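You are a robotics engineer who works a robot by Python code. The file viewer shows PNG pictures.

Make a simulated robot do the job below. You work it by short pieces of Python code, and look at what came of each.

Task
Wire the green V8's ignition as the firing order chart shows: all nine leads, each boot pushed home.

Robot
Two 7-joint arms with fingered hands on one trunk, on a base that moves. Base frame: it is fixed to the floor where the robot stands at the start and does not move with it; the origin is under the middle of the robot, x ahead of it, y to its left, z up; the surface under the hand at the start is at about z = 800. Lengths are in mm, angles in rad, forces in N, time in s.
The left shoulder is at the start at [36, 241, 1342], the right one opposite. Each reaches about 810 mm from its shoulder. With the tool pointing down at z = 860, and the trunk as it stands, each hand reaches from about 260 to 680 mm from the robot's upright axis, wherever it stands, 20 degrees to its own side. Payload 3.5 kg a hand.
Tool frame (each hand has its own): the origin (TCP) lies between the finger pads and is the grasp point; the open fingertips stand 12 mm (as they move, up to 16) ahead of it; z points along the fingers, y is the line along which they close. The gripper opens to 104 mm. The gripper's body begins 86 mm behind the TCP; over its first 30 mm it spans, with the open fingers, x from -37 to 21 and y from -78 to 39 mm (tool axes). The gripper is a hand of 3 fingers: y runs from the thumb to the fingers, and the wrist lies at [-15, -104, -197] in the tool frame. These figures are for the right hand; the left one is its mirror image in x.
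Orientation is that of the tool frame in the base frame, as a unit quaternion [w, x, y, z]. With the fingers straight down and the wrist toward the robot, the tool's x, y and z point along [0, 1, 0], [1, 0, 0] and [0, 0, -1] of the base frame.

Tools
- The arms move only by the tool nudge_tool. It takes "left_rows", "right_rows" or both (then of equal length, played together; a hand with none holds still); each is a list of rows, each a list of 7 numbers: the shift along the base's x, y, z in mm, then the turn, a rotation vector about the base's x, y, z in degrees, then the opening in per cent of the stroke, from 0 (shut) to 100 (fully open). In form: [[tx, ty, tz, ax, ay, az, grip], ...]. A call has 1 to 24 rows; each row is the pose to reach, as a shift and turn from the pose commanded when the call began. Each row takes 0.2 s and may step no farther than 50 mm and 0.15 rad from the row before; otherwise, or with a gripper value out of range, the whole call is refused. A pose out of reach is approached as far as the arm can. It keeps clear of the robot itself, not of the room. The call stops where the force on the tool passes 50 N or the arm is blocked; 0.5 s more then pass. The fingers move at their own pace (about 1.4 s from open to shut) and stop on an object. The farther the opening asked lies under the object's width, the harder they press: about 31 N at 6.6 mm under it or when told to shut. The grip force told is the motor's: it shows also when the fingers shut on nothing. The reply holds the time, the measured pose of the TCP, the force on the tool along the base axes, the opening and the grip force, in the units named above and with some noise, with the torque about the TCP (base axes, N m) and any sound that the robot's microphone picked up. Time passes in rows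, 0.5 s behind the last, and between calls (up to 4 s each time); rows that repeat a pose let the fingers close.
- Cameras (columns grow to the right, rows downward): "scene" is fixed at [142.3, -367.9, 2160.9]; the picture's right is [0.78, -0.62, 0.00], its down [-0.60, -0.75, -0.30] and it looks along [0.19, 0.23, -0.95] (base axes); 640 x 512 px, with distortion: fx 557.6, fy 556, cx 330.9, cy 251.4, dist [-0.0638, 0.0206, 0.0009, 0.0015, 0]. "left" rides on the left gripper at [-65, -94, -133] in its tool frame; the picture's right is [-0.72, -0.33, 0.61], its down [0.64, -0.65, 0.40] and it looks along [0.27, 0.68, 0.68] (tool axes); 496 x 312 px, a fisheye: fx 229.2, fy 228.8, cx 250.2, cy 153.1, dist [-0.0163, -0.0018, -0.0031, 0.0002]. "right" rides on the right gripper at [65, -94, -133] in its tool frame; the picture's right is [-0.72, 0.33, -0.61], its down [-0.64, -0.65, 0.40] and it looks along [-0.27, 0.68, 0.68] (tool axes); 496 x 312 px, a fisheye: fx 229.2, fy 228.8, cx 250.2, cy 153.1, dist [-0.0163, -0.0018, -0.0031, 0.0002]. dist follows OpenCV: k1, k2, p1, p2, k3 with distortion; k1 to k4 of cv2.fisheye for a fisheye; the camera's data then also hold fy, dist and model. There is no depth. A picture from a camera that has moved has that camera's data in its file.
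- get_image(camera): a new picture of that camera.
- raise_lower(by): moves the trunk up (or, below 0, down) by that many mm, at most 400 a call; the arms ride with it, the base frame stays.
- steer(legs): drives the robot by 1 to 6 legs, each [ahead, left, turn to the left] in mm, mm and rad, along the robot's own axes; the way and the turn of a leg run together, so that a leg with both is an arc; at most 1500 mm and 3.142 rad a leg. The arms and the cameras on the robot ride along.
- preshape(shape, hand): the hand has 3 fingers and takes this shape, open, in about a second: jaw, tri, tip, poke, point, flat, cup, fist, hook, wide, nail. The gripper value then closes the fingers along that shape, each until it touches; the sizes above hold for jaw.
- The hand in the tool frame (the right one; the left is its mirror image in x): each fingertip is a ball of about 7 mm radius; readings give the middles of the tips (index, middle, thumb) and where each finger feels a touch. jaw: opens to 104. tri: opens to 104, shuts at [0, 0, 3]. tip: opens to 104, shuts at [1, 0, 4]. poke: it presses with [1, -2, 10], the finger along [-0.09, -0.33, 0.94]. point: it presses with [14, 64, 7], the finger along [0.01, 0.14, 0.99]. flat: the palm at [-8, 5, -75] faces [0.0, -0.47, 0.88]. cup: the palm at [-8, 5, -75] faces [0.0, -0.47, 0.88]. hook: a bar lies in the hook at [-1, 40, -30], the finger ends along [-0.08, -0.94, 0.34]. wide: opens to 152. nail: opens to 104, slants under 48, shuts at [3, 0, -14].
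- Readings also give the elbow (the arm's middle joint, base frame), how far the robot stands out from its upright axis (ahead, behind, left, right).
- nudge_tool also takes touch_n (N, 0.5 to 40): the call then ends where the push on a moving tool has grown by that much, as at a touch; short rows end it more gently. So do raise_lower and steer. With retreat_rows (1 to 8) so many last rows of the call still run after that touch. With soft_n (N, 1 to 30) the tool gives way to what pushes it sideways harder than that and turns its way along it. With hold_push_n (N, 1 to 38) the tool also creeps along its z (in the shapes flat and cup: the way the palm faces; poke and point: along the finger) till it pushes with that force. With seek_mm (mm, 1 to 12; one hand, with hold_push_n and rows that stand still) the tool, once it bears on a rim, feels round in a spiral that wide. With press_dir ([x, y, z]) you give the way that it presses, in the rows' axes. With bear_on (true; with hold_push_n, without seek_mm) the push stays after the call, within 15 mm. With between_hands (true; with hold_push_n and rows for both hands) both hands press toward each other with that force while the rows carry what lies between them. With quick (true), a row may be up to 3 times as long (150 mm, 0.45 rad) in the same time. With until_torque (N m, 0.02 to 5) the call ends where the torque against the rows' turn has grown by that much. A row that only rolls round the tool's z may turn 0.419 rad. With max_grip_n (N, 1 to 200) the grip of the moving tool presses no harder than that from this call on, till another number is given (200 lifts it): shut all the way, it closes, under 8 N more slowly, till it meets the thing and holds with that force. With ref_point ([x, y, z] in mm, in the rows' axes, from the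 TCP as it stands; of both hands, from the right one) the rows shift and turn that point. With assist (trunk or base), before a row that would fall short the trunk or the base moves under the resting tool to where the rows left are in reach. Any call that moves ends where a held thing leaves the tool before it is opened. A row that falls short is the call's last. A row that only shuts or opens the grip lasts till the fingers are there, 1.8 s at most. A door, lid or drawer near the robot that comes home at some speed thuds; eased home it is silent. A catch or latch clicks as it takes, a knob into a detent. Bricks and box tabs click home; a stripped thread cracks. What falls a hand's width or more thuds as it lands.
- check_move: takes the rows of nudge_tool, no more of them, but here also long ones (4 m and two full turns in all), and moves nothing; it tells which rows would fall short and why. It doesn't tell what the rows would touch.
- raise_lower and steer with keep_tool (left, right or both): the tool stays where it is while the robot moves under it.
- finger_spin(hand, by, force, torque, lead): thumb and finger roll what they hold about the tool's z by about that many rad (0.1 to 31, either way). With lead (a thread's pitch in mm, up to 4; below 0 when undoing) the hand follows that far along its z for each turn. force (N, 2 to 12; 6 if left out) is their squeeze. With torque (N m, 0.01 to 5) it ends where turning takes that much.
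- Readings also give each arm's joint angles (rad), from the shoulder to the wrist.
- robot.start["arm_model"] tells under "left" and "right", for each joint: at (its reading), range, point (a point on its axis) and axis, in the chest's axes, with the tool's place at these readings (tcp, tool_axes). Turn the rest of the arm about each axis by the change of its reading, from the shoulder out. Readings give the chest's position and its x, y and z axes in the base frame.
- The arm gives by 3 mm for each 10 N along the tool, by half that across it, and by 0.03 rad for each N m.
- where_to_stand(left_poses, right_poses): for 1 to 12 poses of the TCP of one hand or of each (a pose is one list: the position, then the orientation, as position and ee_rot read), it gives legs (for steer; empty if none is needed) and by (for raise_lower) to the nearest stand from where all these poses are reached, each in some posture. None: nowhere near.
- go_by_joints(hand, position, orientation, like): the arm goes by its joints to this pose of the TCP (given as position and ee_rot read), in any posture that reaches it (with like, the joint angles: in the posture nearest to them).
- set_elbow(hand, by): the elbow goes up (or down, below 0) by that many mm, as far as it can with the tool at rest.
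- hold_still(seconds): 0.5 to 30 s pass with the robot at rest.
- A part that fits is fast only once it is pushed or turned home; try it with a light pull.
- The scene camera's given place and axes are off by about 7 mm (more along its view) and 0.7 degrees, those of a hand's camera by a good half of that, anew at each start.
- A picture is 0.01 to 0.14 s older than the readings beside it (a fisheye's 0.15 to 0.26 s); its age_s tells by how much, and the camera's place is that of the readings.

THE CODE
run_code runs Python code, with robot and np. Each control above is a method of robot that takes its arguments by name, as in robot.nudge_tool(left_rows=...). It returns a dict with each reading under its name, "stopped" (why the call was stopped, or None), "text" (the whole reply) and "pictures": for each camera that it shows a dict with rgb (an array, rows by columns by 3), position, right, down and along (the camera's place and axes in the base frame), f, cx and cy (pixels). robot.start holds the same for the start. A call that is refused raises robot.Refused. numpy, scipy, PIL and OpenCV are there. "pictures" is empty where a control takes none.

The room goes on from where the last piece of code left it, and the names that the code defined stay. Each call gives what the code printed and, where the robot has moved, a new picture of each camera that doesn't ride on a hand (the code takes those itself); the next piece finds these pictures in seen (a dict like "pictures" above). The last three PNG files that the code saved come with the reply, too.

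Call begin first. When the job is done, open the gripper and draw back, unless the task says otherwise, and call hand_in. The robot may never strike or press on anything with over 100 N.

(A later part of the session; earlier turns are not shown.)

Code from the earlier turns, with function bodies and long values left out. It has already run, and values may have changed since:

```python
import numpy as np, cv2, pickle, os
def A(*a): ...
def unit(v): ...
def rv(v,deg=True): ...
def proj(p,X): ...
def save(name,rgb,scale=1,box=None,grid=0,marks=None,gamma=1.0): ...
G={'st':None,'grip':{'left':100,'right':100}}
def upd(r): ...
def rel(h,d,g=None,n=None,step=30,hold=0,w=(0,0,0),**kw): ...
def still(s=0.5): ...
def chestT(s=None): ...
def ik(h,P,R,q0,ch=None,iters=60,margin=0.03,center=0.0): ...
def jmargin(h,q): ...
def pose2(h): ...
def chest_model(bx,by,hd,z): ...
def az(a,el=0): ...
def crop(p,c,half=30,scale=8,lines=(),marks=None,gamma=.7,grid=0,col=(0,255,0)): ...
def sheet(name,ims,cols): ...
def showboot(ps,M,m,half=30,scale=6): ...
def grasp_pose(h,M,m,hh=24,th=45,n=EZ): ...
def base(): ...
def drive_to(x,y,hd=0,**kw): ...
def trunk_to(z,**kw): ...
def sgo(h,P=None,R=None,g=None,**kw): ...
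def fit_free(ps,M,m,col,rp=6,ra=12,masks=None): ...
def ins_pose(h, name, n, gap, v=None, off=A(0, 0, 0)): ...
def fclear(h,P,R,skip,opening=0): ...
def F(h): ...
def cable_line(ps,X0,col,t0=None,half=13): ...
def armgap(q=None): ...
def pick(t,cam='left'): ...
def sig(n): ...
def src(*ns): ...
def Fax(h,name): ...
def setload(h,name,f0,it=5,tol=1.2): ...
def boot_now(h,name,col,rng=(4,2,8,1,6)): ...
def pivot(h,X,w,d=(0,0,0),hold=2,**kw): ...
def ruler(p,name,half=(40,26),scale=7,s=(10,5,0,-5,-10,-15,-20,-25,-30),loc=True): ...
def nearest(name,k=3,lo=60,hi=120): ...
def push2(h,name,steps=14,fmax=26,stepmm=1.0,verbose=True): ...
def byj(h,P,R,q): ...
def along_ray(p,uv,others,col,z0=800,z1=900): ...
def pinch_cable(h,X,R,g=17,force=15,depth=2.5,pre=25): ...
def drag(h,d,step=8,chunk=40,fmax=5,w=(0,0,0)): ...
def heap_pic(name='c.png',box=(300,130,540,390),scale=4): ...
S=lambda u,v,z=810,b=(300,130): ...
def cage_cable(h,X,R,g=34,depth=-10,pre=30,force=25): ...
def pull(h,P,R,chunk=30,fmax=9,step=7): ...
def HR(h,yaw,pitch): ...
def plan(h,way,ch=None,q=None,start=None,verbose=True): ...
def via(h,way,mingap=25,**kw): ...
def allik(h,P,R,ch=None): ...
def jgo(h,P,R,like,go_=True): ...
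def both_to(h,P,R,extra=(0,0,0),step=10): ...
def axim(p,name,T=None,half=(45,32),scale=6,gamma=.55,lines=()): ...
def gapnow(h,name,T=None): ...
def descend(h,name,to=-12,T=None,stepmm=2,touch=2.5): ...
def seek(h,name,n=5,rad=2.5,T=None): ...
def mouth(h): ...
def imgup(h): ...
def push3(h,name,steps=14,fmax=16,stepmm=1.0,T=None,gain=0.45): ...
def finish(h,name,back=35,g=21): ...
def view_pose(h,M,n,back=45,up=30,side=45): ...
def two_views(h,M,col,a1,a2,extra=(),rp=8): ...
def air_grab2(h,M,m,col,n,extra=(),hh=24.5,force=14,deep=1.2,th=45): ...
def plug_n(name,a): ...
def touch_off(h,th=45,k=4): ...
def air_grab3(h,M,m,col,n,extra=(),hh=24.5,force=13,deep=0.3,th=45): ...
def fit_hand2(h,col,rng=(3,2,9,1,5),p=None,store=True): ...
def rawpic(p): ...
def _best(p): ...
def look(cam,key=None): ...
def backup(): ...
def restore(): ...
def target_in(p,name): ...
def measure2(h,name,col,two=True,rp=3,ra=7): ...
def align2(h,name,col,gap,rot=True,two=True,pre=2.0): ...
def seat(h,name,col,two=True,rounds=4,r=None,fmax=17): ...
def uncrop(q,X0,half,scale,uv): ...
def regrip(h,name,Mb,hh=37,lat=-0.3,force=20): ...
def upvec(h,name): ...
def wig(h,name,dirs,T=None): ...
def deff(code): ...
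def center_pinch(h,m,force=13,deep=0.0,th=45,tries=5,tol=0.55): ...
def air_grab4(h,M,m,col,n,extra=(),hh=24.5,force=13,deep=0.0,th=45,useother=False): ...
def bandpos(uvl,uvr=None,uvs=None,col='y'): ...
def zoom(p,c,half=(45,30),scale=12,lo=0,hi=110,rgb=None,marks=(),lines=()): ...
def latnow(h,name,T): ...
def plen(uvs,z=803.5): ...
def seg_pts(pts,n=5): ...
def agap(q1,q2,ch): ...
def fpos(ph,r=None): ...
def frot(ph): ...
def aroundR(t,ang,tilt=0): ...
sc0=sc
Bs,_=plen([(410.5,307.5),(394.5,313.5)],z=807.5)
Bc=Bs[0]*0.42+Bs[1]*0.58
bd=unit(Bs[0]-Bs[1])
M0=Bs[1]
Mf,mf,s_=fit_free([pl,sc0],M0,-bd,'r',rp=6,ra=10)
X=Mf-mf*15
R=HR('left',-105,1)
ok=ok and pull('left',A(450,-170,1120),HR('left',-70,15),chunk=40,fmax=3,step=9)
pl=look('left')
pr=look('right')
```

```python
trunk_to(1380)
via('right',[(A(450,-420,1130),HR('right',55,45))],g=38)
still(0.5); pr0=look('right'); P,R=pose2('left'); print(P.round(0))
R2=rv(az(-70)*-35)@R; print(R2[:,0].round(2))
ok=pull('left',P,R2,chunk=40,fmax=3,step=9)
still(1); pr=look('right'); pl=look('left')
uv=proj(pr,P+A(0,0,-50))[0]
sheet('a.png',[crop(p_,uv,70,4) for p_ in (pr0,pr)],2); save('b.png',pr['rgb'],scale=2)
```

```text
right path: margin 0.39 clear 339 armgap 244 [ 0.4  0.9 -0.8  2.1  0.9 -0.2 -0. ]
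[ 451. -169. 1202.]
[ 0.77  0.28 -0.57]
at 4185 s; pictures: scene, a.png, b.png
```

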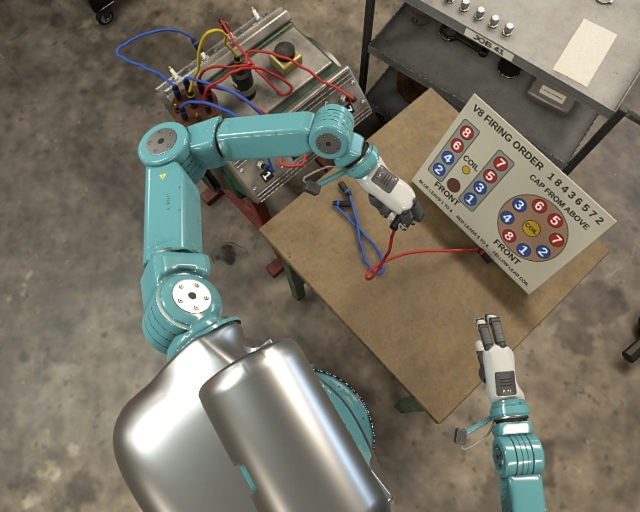

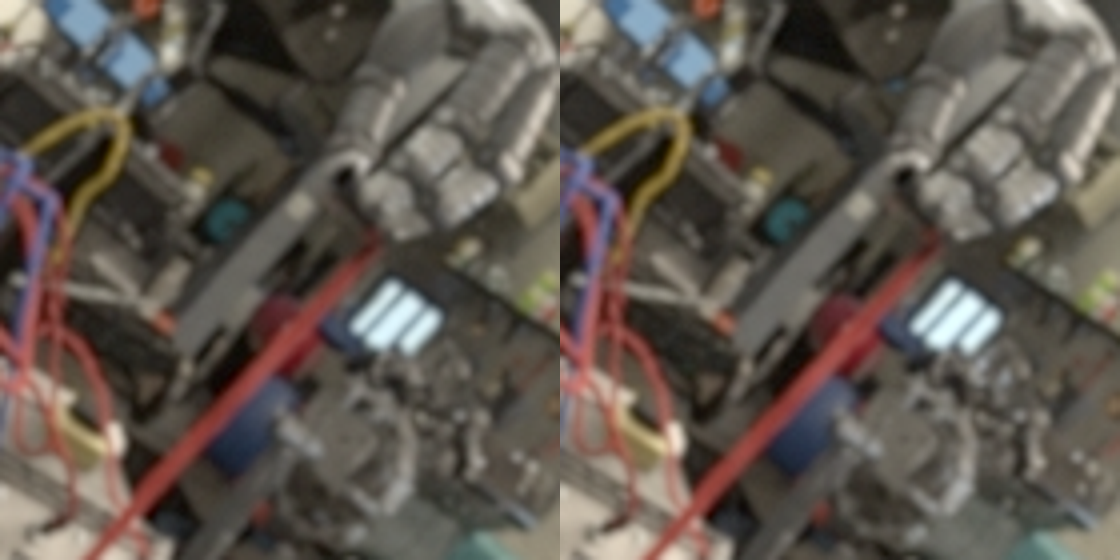

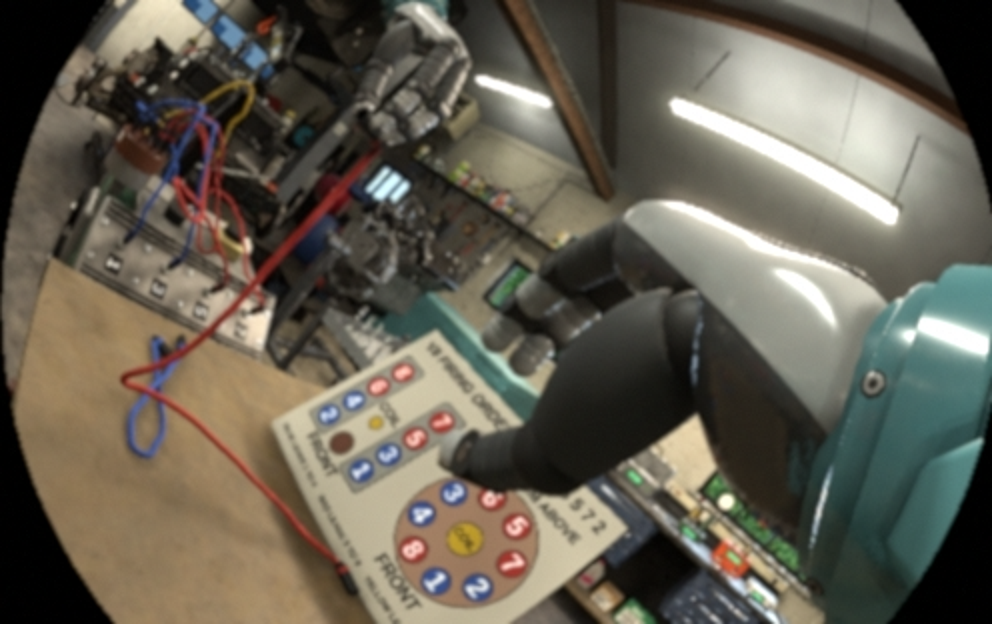

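```python
sgo('left',P+A(-20,0,30),R2,step=10)
still(1.5); pr1=look('right'); pl=look('left'); sc=look('scene')
P,R=pose2('left')
sheet('a.png',[crop(pr,proj(pr,A(451,-169,1152))[0],70,4),crop(pr1,proj(pr1,P+A(0,0,-50))[0],70,4)],2); save('b.png',pl['rgb'],scale=2)
print(F('left'),G['st']['left_fingertips'])
```

```text
[-0.17  0.1  -0.29] [[-6.7, 9.7, 3.7], [10.9, 12.2, 5.0], [-0.1, -14.6, 2.7]]
at 4189 s; pictures: scene, a.png, b.png
```

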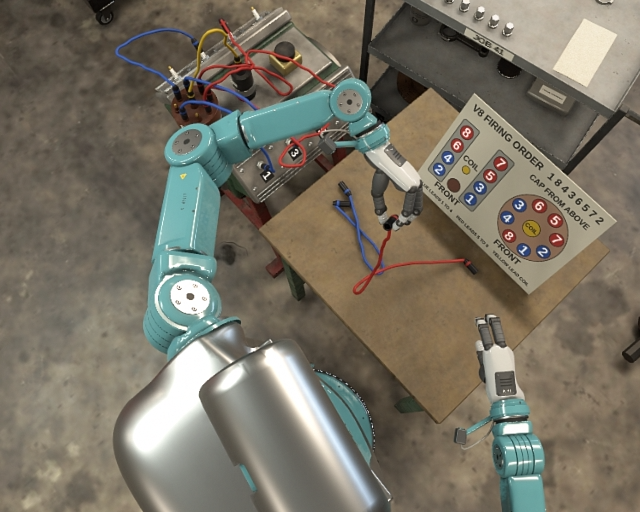

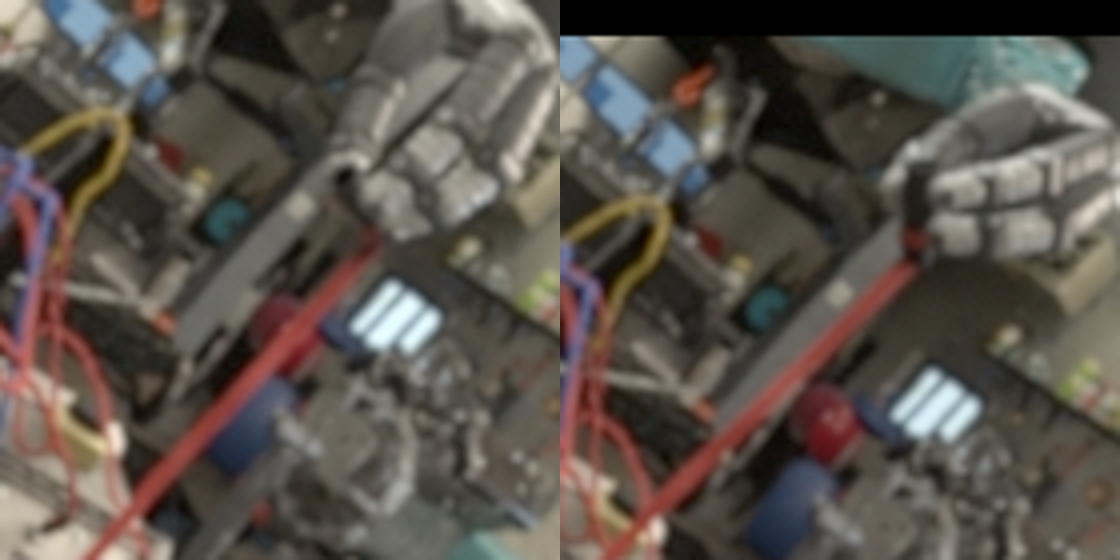

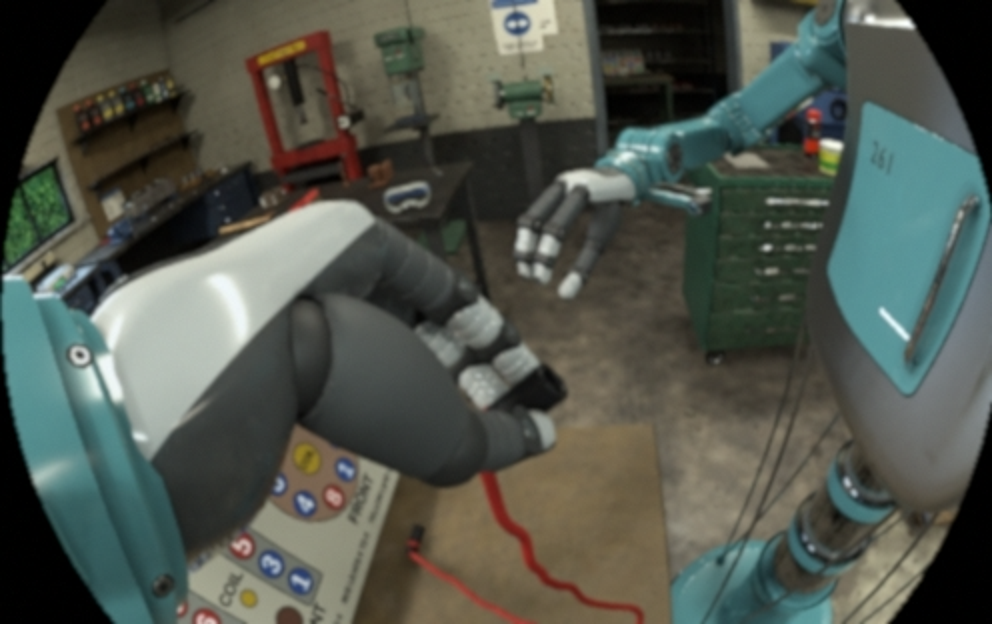

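```python
save('c.png',sc['rgb'],scale=7,box=(340,190,430,300),grid=10)
Pl=pose2('left')[0]; tl=Pl+pose2('left')[1]@A(29,0,4); print(tl.round(0))
for uv in [(388,236),(385,243),(382,251),(380,258),(377,266),(372,274)]:
    o=along_ray(sc,uv,[pr1],'r',950,1240); print(uv,[(x.round(0).tolist(),round(float(np.linalg.norm(x-tl)))) for x in o])
```

```text
[ 452. -163. 1213.]
(388, 236) [([442.0, -165.0, 1120.0], 94)]
(385, 243) [([437.0, -167.0, 1086.0], 127)]
(382, 251) [([429.0, -171.0, 1060.0], 155), ([416.0, -180.0, 1108.0], 111)]
(380, 258) [([424.0, -175.0, 1027.0], 188), ([419.0, -178.0, 1046.0], 171), ([411.0, -183.0, 1078.0], 142)]
(377, 266) [([415.0, -180.0, 998.0], 218), ([400.0, -189.0, 1058.0], 165), ([393.0, -194.0, 1087.0], 142)]
(372, 274) [([401.0, -182.0, 968.0], 250), ([377.0, -199.0, 1080.0], 157), ([371.0, -203.0, 1106.0], 140)]
at 4189 s; pictures: c.png
```

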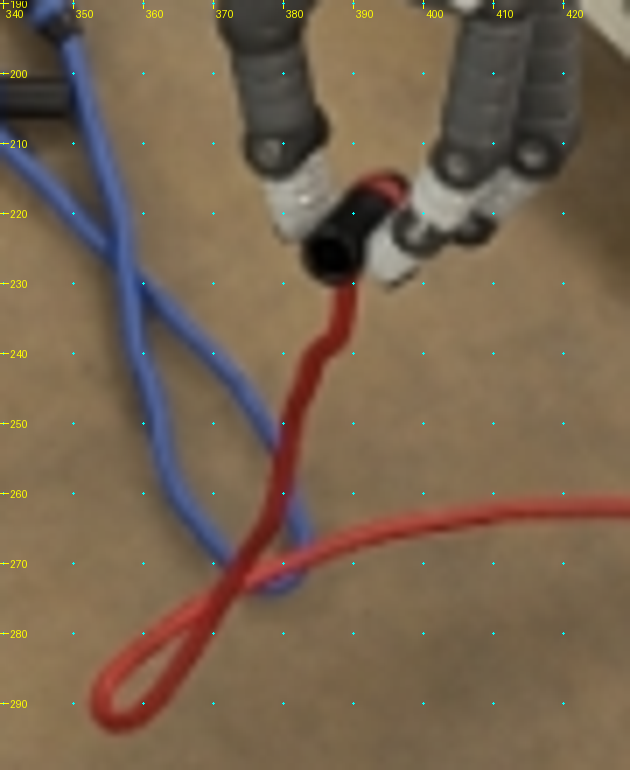

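```python
X=A(440.5,-165.5,1111); t=unit(A(0.13,0.05,0.99))
def sideR(t,a):
    z=unit(az(a)-t*(az(a)@t)); return np.array([t,np.cross(z,t),z]).T
ch=chestT(); qr=A(G['st']['right_joint angles']); ql=A(G['st']['left_joint angles'])
for a_ in (30,50,70):
    R=sideR(t,a_); print(a_,end=' '); plan('right',[(X-R[:,2]*110,R),(X+R[:,2]*9,R)])
```

```text
30 right path fails in leg 1 [ 448. -161. 1110.] [ 0.43 -0.38 -1.33  1.14  1.96  1.53 -0.18]
50 right path: margin 0.03 clear 274 armgap 159 [ 0.1 -0.3 -1.   1.4 -1.3 -0.9  2.7]
70 right path: margin 0.05 clear 270 armgap 157 [-0.  -0.4 -0.7  1.6 -0.5 -0.3  1.8]
at 4189 s; pictures: none, as the robot has not moved
```

```python
via('right',[(A(430,-520,1130),HR('right',50,45))])
drive_to(10,-200,0,keep_tool='left')
X=X+(pose2('left')[0]-Pl); print(X.round(0),pose2('right')[0].round(0))
for a_ in (30,45,60):
    R=sideR(t,a_); print(a_,end=' '); plan('right',[(X-R[:,2]*110,R),(X+R[:,2]*9,R)])
```

```text
right path: margin 0.33 clear 345 armgap 314 [ 0.4  1.3 -0.9  2.2  1.   0.1 -0. ]
[ 442. -166. 1110.] [ 413. -359. 1131.]
30 right path: margin 0.05 clear 274 armgap 162 [-0.  -0.2 -0.9  1.8  1.7  1.  -0.4]
45 right path: margin 0.04 clear 273 armgap 160 [-0.3 -0.3 -0.5  1.9 -1.  -0.4  2.2]
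60 right path: margin 0.17 clear 271 armgap 159 [-0.2 -0.2 -0.4  2.   0.  -0.4  1.2]
at 4196 s; pictures: scene
```

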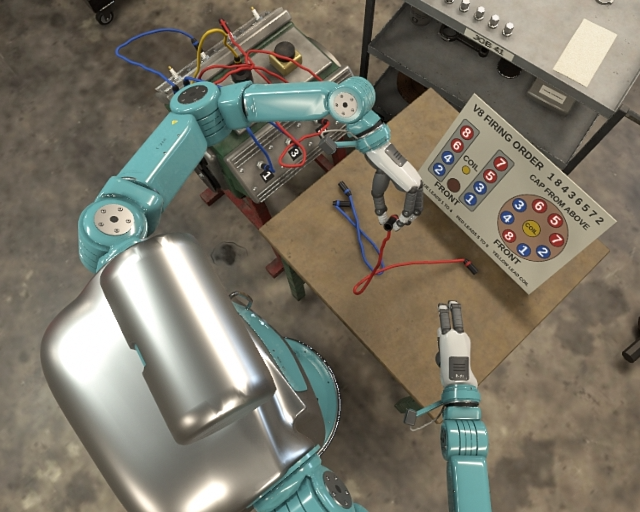

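```python
R=sideR(t,65); R=rv(R[:,1]*-10)@R; print(R.round(2))
via('right',[(X-R[:,2]*110,R),(X-R[:,2]*38,R)],g=38)
still(1.0); pr=look('right'); pl=look('left'); sc=look('scene')
X2,t2,info=cable_line([pr,pl],X,'r',t); print(X2,t2,info)
X3,t3,info=cable_line([pr,sc],X,'r',t); print(X3,t3,info)
sheet('a.png',[crop(p_,proj(p_,X)[0],50,4,marks=[proj(p_,X2)[0],proj(p_,X2+t2*15)[0]]) for p_ in (pr,pl,sc)],3)
```

```text
[[ 0.2   0.9   0.38]
 [ 0.21 -0.42  0.88]
 [ 0.96 -0.1  -0.27]]
right path: margin 0.13 clear 304 armgap 163 [-0.2 -0.  -0.4  2.2  0.1 -0.7  1.3]
[ 439.27 -164.72 1110.52] [ 0.13 -0.05  0.99] {'sc': [0.74, 0.88], 'cond': 0.99, 'res': array([-0., -0.])}
[ 440.73 -163.85 1110.33] [0.33 0.08 0.94] {'sc': [0.77, 0.88], 'cond': 0.07, 'res': array([-0., -0.])}
at 4203 s; pictures: scene, a.png
```

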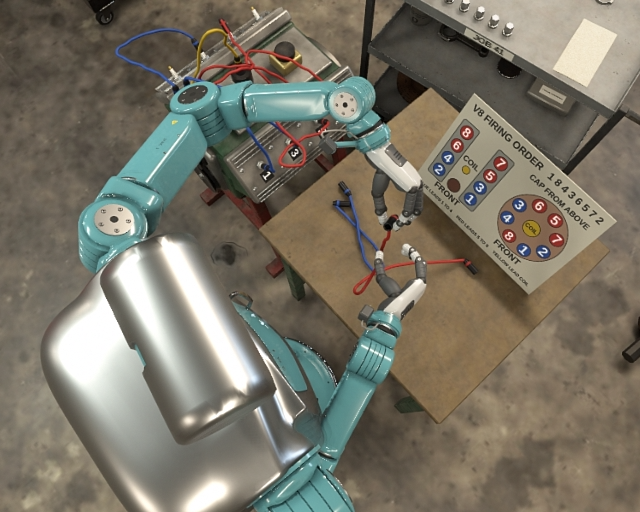

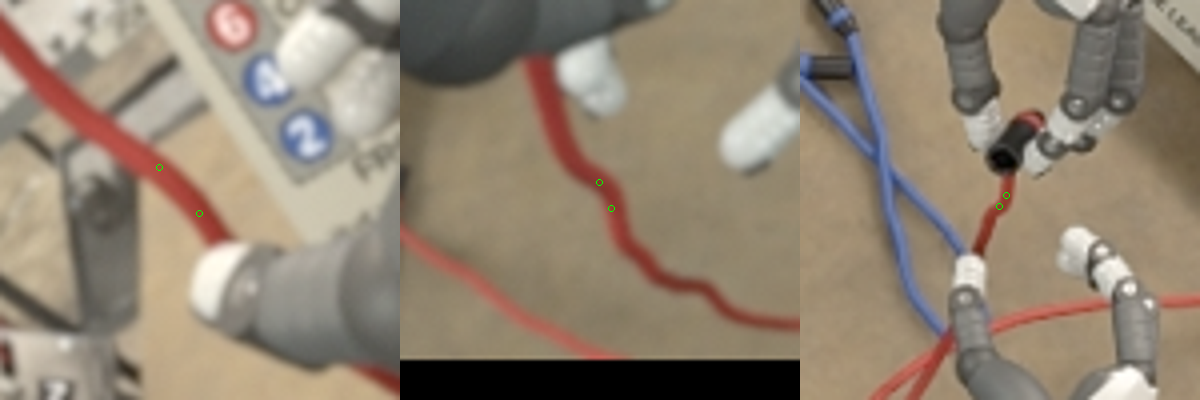

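```python
R=sideR(unit(t2),65); R=rv(R[:,1]*-5)@R
cage_cable('right',X2,R,g=38,depth=-7.5,force=18)
print(F('left'),F('right'))
```

```text
off aim [ 1.4  0.5 -0.5] [ 0.2  0.4 -0.3]
18 right w 0.0 gf 17.9 tips [[6.6, 2.9, 4.0], [-11.4, 2.1, 3.5], [0.2, -6.3, 3.8]] touch None
right tip spread 8.8 gf 17.9
[-0.11  0.09 -0.6 ] [-0.09 -0.01 -0.23]
at 4211 s; pictures: scene, a.png
```

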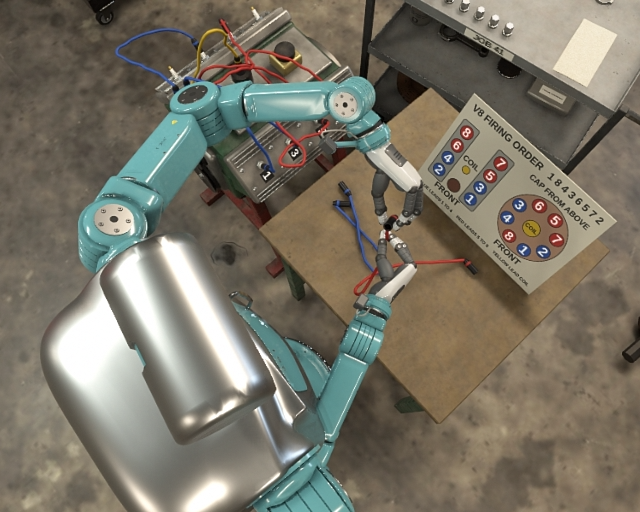

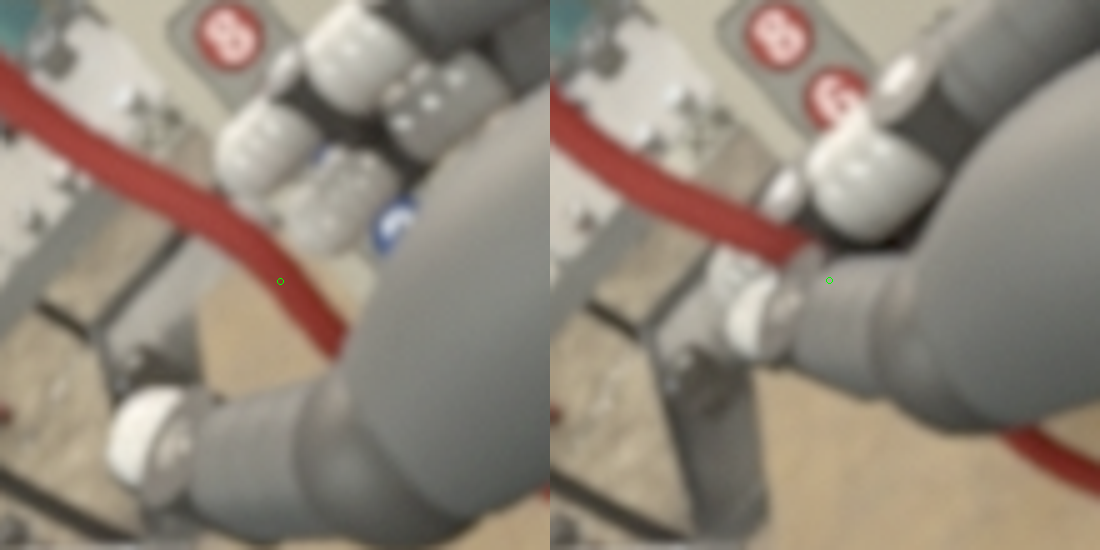

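```python
for i in range(5):
    rel('left',t2*1.2,hold=2); print(F('left').round(1),F('right').round(1))
    if np.linalg.norm(F('right'))>2.2: break
rel('left',-t2*(1.2*(i+1)+3),hold=2)
Pr,Rr=pose2('right'); Pl,Rl=pose2('left'); tl=Pl+Rl@A(29,0,4); loc=Rr.T@(tl-Pr); print(loc.round(0))
Rr2=rv(az(25)*35)@HR('right',25,40); print(Rr2.round(2))
Pr2=A(450,-230,1200); tl2=Pr2+Rr2@loc; Pl2=tl2-Rl@A(29,0,4); print(Pl2.round(0))
ch=chestT(); q1,e1_,_=ik('left',Pl2,Rl,A(G['st']['left_joint angles']),ch,iters=60,center=0.1); q2,e2_,_=ik('right',Pr2,Rr2,A(G['st']['right_joint angles']),ch,iters=60,center=0.1); print(e1_,e2_,q1.round(1),q2.round(1),agap(q1,q2,ch))
```

```text
[-0.  -0.  -0.7] [ 0.3 -0.   0.1]
[ 0.3 -0.3 -0.6] [ 0.  -0.   0.4]
[-0.6 -0.  -1. ] [ 0.  -0.2  0.3]
[-0.2  0.1 -1.1] [0.4 0.3 0.6]
[ 0.1  0.1 -1.6] [ 0.3 -0.2  0.7]
[99. -2. -9.]
[[-0.35  0.85  0.4 ]
 [ 0.74 -0.01  0.67]
 [ 0.57  0.53 -0.63]]
[ 390. -169. 1281.]
7.3637575343080015e-06 1.6126376523126575e-05 [ 1.1  0.6 -0.9  1.8  1.9 -1.2  0.1] [ 0.3  0.5 -0.7  2.3  0.1 -0.9  1.1] (106, 'palm', 'palm')
at 4217 s; pictures: scene
```

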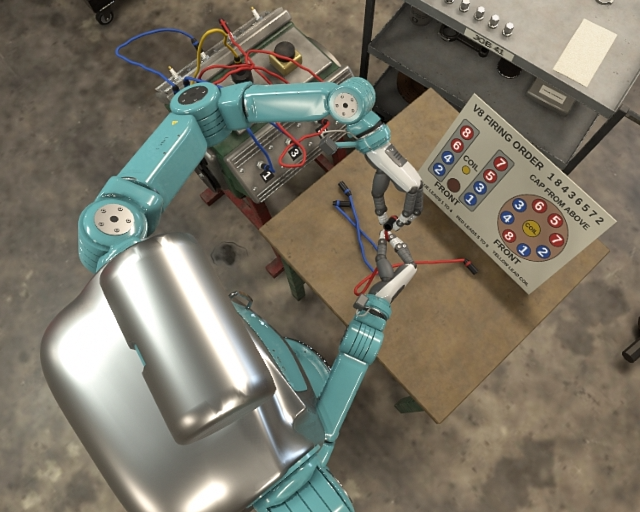

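```python
rel('left',t2*8,hold=2); print(F('left').round(1),F('right').round(1)); tot=8
for i in range(5):
    rel('left',t2*1.2,hold=3); tot+=1.2; print(F('left').round(1),F('right').round(1),G['st']['left_fingertips'][0])
    if np.linalg.norm(F('right'))>2.0: break
rel('left',-t2*tot,hold=2); print(F('left').round(1),F('right').round(1))
```

```text
[-0.3  0.  -0.5] [ 0.1  0.2 -0. ]
[ 0.1  0.2 -1.6] [-0.1 -0.2  0.9] [-6.5, 8.7, 3.8]
[ 0.2  0.1 -1.3] [ 0.2 -0.2  0.6] [-6.5, 8.7, 3.8]
[-0.1 -0.1 -1. ] [0.  0.1 0.3] [-6.8, 10.0, 4.1]
[-0.2  0.2 -0.8] [ 0.  -0.3  0.4] [-6.8, 10.0, 4.1]
[-0.   0.5 -1.5] [-0.2 -0.6  1. ] [-6.8, 10.0, 4.1]
[0.1 0.  3.7] [-0.2  0.5 -0.3]
at 4226 s; pictures: scene
```

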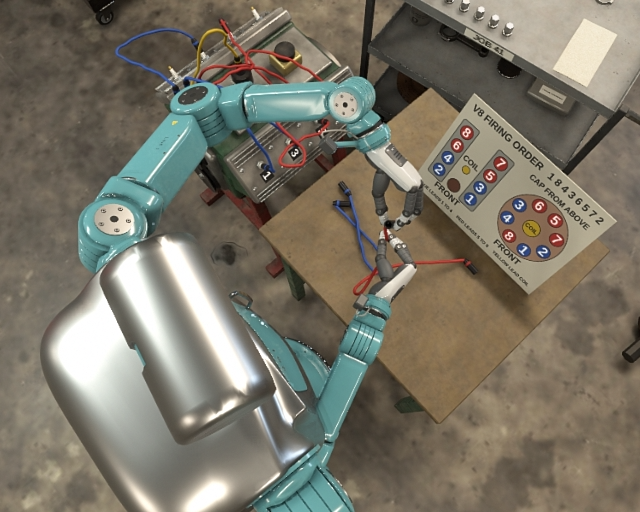

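```python
still(1.0); print(F('left').round(1),F('right').round(1),G['st']['left_fingertips'],G['st']['right_fingertips'])
pr=look('right'); pl=look('left')
save('a.png',pl['rgb'],scale=5,box=(170,130,350,290),gamma=0.8); save('b.png',pr['rgb'],scale=2)
```

```text
[ 0.1 -0.5  3.9] [-0.1  0.4 -0.1] [[-5.2, 10.4, 4.1], [10.7, 9.0, 3.5], [-1.2, -14.1, 2.9]] [[5.5, 0.8, 3.9], [-10.7, 0.5, 3.1], [-1.0, -2.8, 1.4]]
at 4227 s; pictures: scene, a.png, b.png
```

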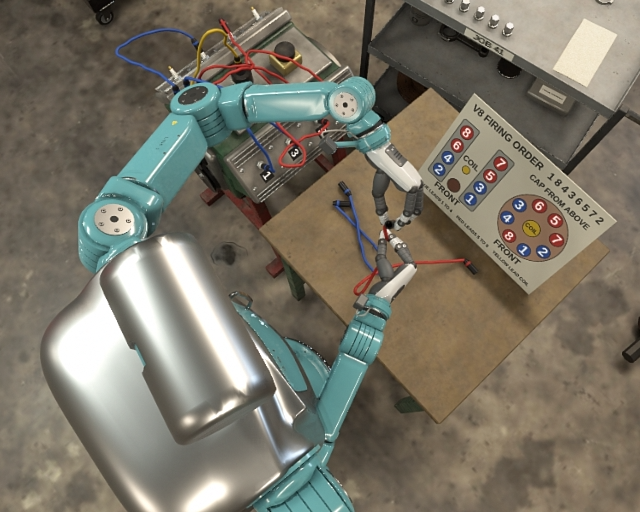

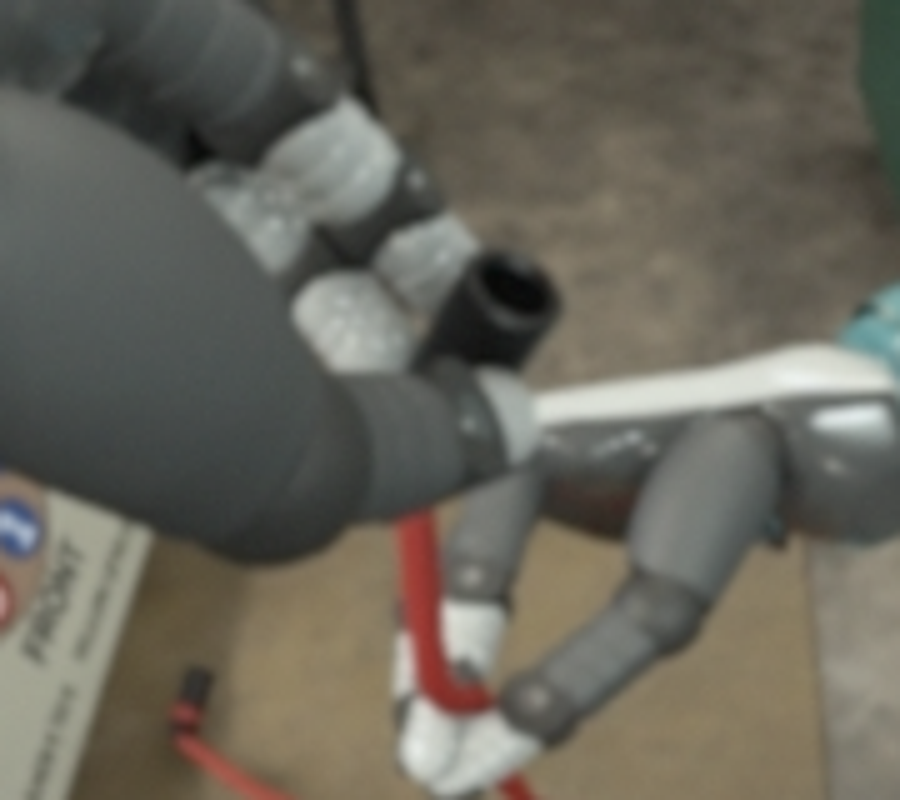

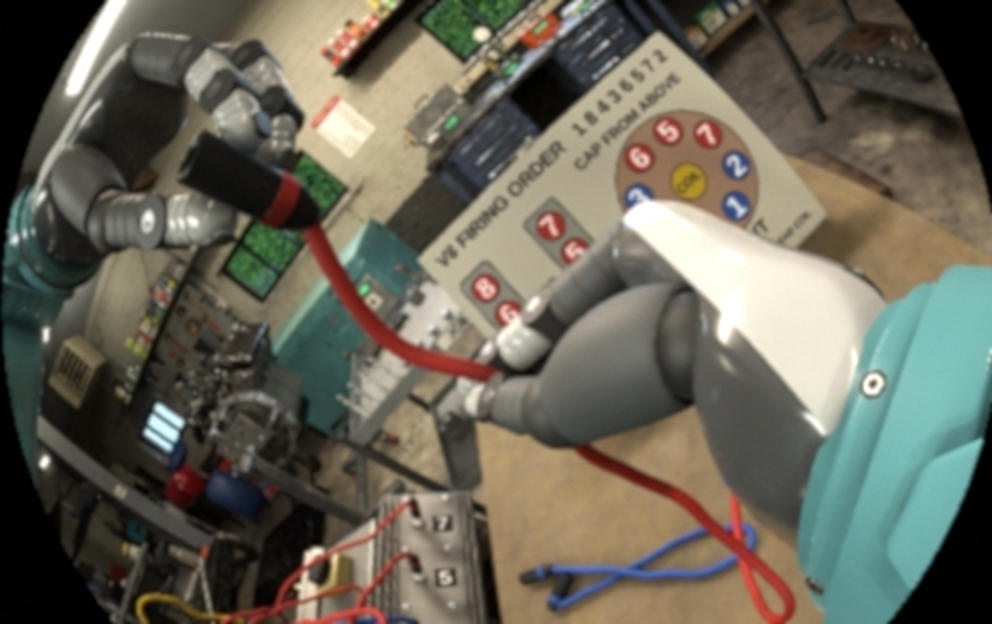

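```python
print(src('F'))
print({k:v for k,v in G['st'].items() if 'force' in k or 'torque' in k})
rel('left',t2*5,hold=3); print(F('left').round(1),F('right').round(1))
rel('left',t2*4,hold=3); print(F('left').round(1),F('right').round(1))
still(1.0); print(F('left').round(1),F('right').round(1),G['st']['left_fingertips'],G['st']['right_fingertips'],G['st']['right_grip_force'])
pr=look('right'); save('b.png',pr['rgb'],scale=2)
```

```text
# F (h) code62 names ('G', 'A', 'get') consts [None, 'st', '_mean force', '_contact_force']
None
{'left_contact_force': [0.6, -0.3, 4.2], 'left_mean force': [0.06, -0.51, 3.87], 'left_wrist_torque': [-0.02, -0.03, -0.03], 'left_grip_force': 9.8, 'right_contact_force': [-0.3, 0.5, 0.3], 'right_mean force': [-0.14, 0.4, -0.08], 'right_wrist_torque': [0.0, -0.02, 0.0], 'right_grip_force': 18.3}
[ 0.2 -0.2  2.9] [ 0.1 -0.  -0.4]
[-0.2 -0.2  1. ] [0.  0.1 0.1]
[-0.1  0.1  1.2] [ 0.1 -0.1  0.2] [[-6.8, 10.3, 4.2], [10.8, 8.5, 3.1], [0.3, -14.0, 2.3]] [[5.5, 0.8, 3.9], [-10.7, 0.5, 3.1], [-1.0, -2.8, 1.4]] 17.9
at 4230 s; pictures: scene, b.png
```

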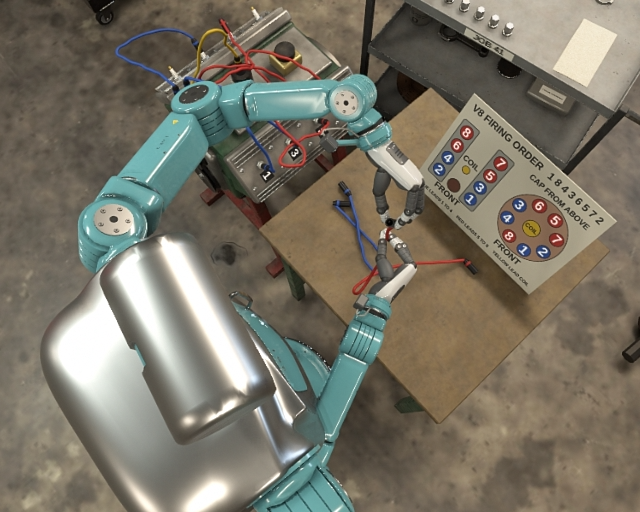

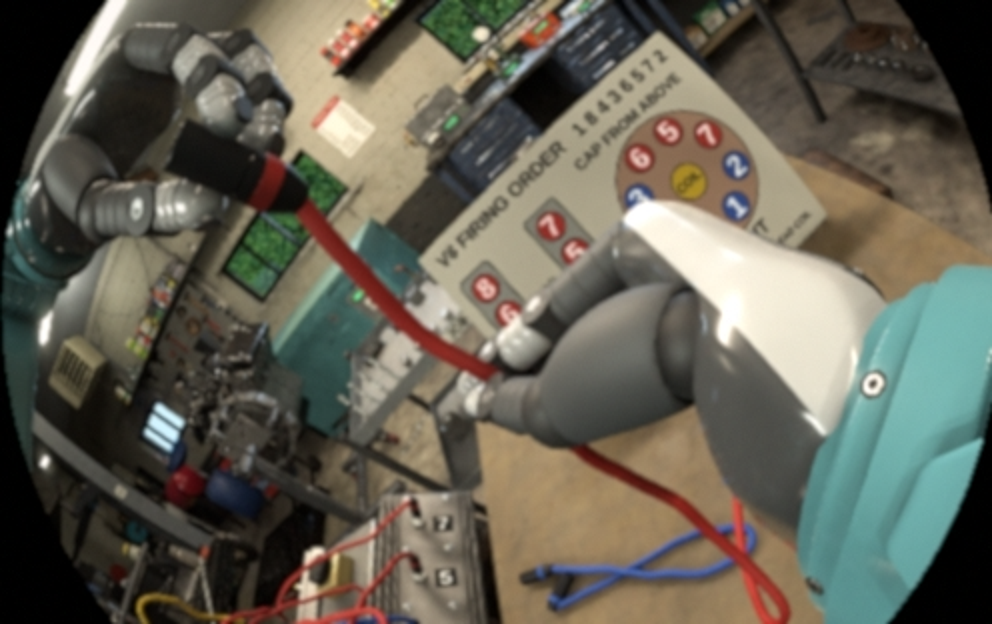

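```python
rel('left',(0,0,0),g=45,hold=4,max_grip_n=200)
P,R=pose2('left'); rel('left',-R[:,2]*60+A(0,20,20),n=5,touch_n=3)
via('left',[(A(430,130,1330),HR('left',-40,25))],g=30)
upd(robot.preshape(shape='tip',hand='left')); G['grip']['left']=30
Rr2=rv(az(20)*35)@HR('right',20,40)
ok=pull('right',A(440,-220,1290),Rr2,chunk=30,fmax=3,step=8)
r=upd(robot.raise_lower(by=110)); print(r['stopped'],pose2('right')[0].round(0),G['st']['chest position'])
still(1.5); pl=look('left'); pr=look('right'); sheet('a.png',[pr['rgb'],pl['rgb']],2)
```

```text
left path: margin 0.46 clear 328 armgap 257 [ 0.8  1.7 -0.5  2.1  2.2 -0.7 -0.4]
[ 440. -166. 1137.] [-0.1 -0.4 -0.6] [-0.1  0.1 -0.2] sp 3.4  305
[ 443. -176. 1162.] [-0.2 -0.1 -0.4] [-0.4 -0.1 -0.3] sp 3.4  333
[ 443. -185. 1190.] [-0.3 -0.5 -0.2] [-0.   0.2 -0. ] sp 3.4  328
[ 440. -193. 1213.] [-0.3 -0.1 -0.2] [-0.   0.4  0. ] sp 2.4  319
[ 441. -203. 1238.] [-0.2  0.  -0.7] [-0.2  0.3 -0.2] sp 2.4  313
[ 439. -212. 1266.] [ 0.2 -0.8 -1. ] [ 0.2 -0.1 -0.5] sp 1.9  314
[ 438. -218. 1290.] [-0.3  0.1 -0.2] [ 0.2  0.1 -0. ] sp 1.9  322
None [ 440. -218. 1398.] [12.5, -200.2, 1486.5]
at 4259 s; pictures: scene, a.png
```

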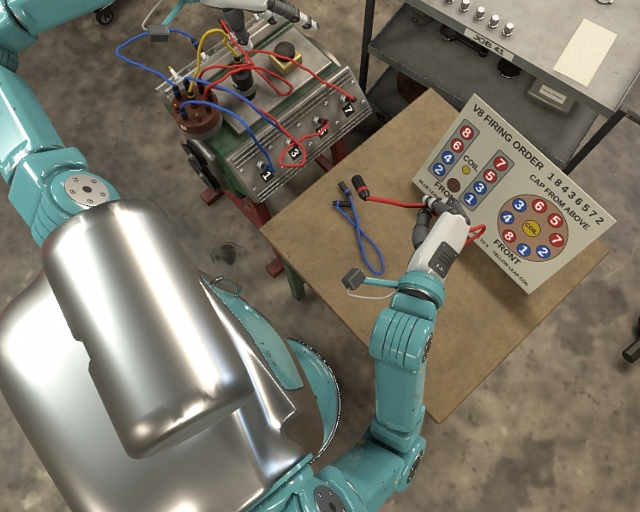

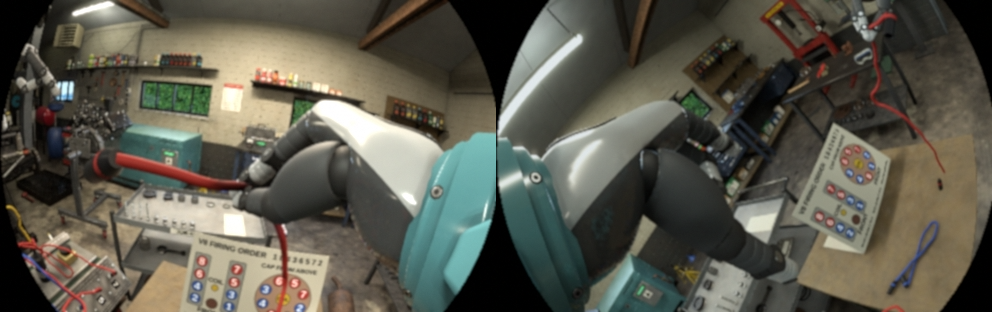

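```python
via('left',[(A(400,60,1200),HR('left',-60,15))])
still(5); pl=look('left'); pr=look('right'); sc=look('scene')
save('a.png',pl['rgb'],scale=2,grid=20); save('b.png',pr['rgb'],scale=2,grid=20)
```

```text
left path: margin 0.44 clear 379 armgap 291 [ 0.5  1.3 -0.8  2.   1.9 -0.6 -0.8]
at 4275 s; pictures: scene, a.png, b.png
```

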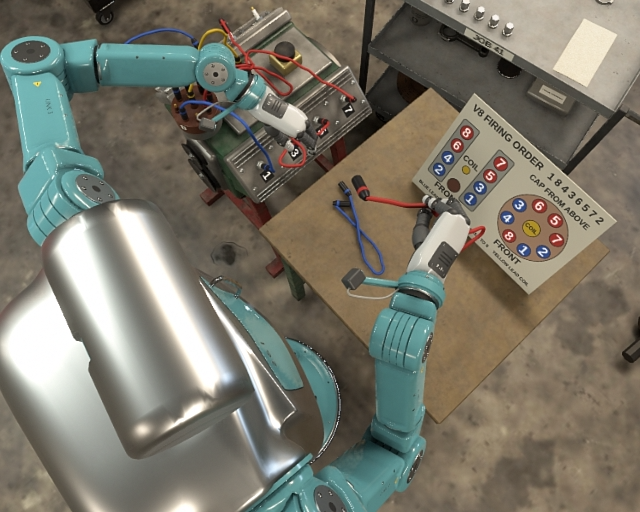

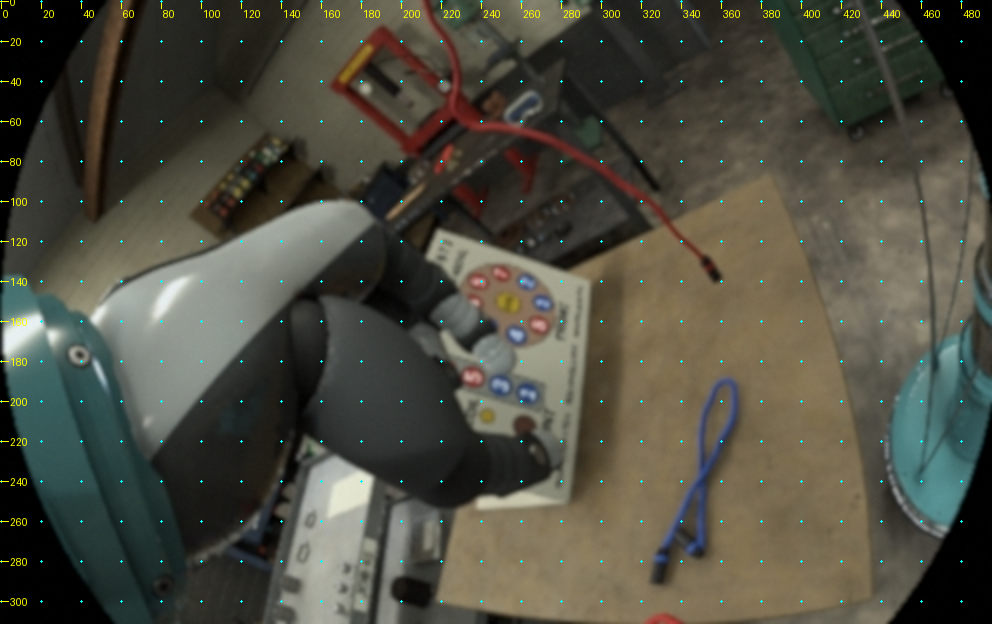

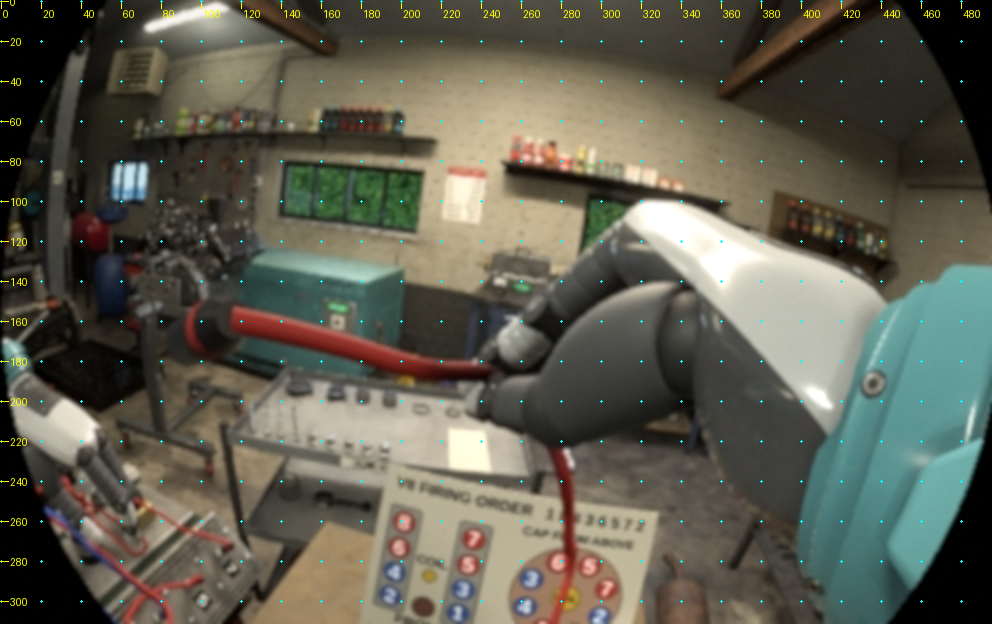

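```python
pl0=pl
via('left',[(A(290,-60,1080),HR('left',-45,20))])
still(2); pl=look('left')
print(along_ray(pl0,(355,134),[pl],'r',820,1100), along_ray(pl0,(345,122),[pl],'r',820,1100))
save('a.png',pl['rgb'],scale=2,grid=20)
Hs=A(27,-0.5,44,-1,0); Hp=A(36.5,-0.4,44,-0.8,0)
for a_ in (150,157,163,170):
    print(a_,[fclear('left',*ins_pose('left','c8',az(a_),g_,v=v_),'c8',o_) for g_,v_,o_ in ((-11,Hs,0),(-11,Hs,4),(-11,Hp,4),(-20,Hp,0),(-20,Hp,4))])
```

```text
left path: margin 0.25 clear 340 armgap 291 [-0.2  1.  -0.7  2.3  0.1 -0.4  0.4]
[array([ 432. , -271.5,  897.5])] [array([ 436.7, -272.6,  946. ])]
150 [(-1.4, 'c4'), (-3.5, 'c4'), (-0.4, 'c4'), (-1.4, 'c4'), (-3.4, 'c4')]
157 [(1.1, 'c4'), (-1.0, 'c4'), (0.8, 'c4'), (1.1, 'c4'), (-1.3, 'c4')]
163 [(2.9, 'c4'), (-0.3, 'c4'), (1.5, 'c4'), (2.7, 'c4'), (-0.6, 'c4')]
170 [(2.5, 'c1'), (-0.5, 'c1'), (2.3, 'c1'), (2.7, 'c1'), (-0.4, 'c1')]
at 4281 s; pictures: scene, a.png
```

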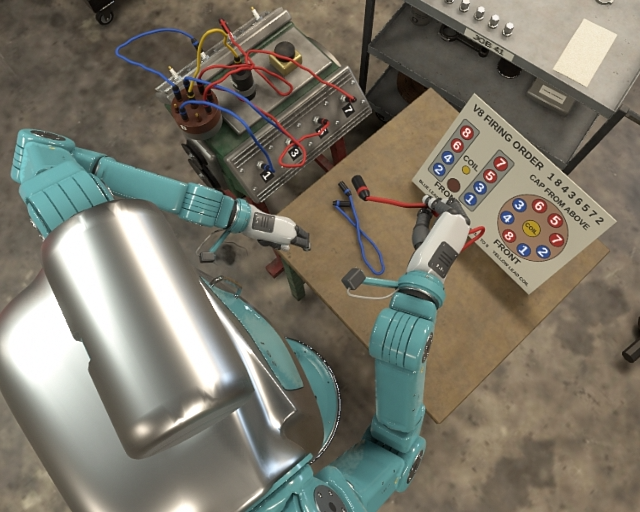

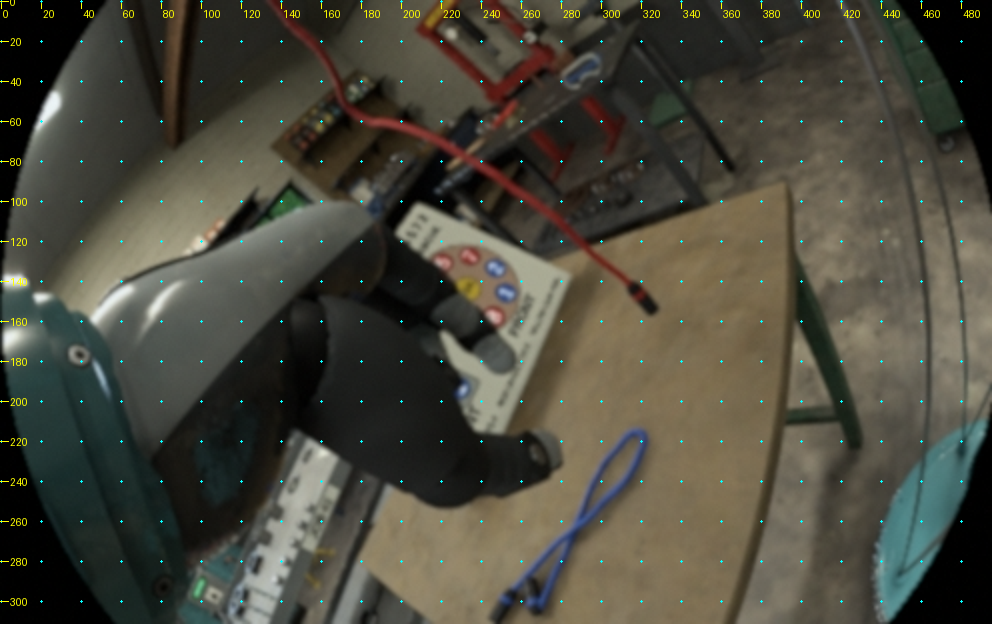

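```python
n8=az(166); Rh=pose2('right')[1]; qr0=A(G['st']['right_joint angles'])
for bx,by,z in ((-100,520,1480),(-130,560,1460),(-130,480,1460),(-160,540,1440)):
    ch=chest_model(bx,by,0,z); out=[]
    for Ph in (A(250,485,1540),A(305,503,1477)):
        q,e,_=ik('right',Ph,Rh,qr0,ch,iters=80,center=0.15); out.append((round(e),round(float(jmargin('right',q).min()),2),round(float(q[3]),2)))
    for P,R in (grasp_pose('left',A(240,430,1010),A(0,0,-1.),27,44,n8),ins_pose('left','c8',n8,-20,v=Hs)):
        s=allik('left',P,R,ch); out.append((s[0][0].round(1).tolist(),s[0][1],agap(s[0][0],q,ch)[0]) if s else None)
    print(bx,by,z,out)
```

```text
-100 520 1480 [(18, 0.03, 2.48), (6, 0.03, 2.48), ([0.7, 0.3, -1.7, 1.8, -0.0, -0.6, -0.1], 0.74, 279), ([0.8, 0.3, -1.7, 1.4, -0.1, -0.3, -0.0], 0.69, 285)]
-130 560 1460 [(6, 0.03, 2.48), (0, 0.07, 2.44), ([0.8, 0.2, -1.7, 1.7, 0.1, -0.6, -0.1], 0.61, 275), ([0.9, 0.2, -1.7, 1.3, 0.1, -0.3, -0.1], 0.56, 326)]
-130 480 1460 [(0, 0.08, 2.43), (0, 0.18, 2.33), ([0.8, 0.5, -1.7, 1.8, 0.1, -0.6, -0.2], 0.67, 275), ([0.9, 0.4, -1.8, 1.5, 0.1, -0.3, -0.0], 0.8, 274)]
-160 540 1440 [(0, 0.13, 2.38), (0, 0.22, 2.29), ([0.9, 0.3, -1.7, 1.7, 0.2, -0.6, -0.2], 0.67, 275), ([0.7, 0.2, -1.4, 1.3, 0.6, -0.4, -0.8], 0.61, 335)]
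at 4281 s; pictures: none, as the robot has not moved
```

```python
trunk_to(1460,keep_tool='both')
ok=pull('right',A(418,-200,1560),Rh,chunk=45,fmax=3,step=8)
via('left',[(A(320,60,1130),HR('left',-35,25))])
drive_to(-160,-200,0); drive_to(-160,480,0)
print(base(),pose2('right')[0].round(0),pose2('left')[0].round(0))
still(4); pl=look('left'); sc=look('scene'); save('a.png',pl['rgb'],scale=2,grid=20); save('c.png',sc['rgb'],scale=5,box=(100,40,260,170),grid=10)
```

```text
[ 436. -215. 1440.] [-0.  -0.  -0.6] [ 0.2 -0.   0.1] sp 1.9  414
[ 427. -209. 1479.] [ 0.  -0.1 -0.5] [-0.3 -0.2 -0.1] sp 1.9  460
[ 425. -205. 1520.] [-0.1  0.2 -0.8] [-0.4 -0.4  0.2] sp 1.9  510
[ 418. -200. 1561.] [-0.   0.1 -0.2] [-0.2 -0.2 -0.2] sp 1.9  556
left path: margin 0.14 clear 329 armgap 307 [-0.9  1.3  0.2  2.3  0.2 -0.2  0.8]
[-164.8   495.1     0.03] [ 240.  505. 1561.] [ 135.  762. 1129.]
at 4336 s; pictures: scene, a.png, c.png
```

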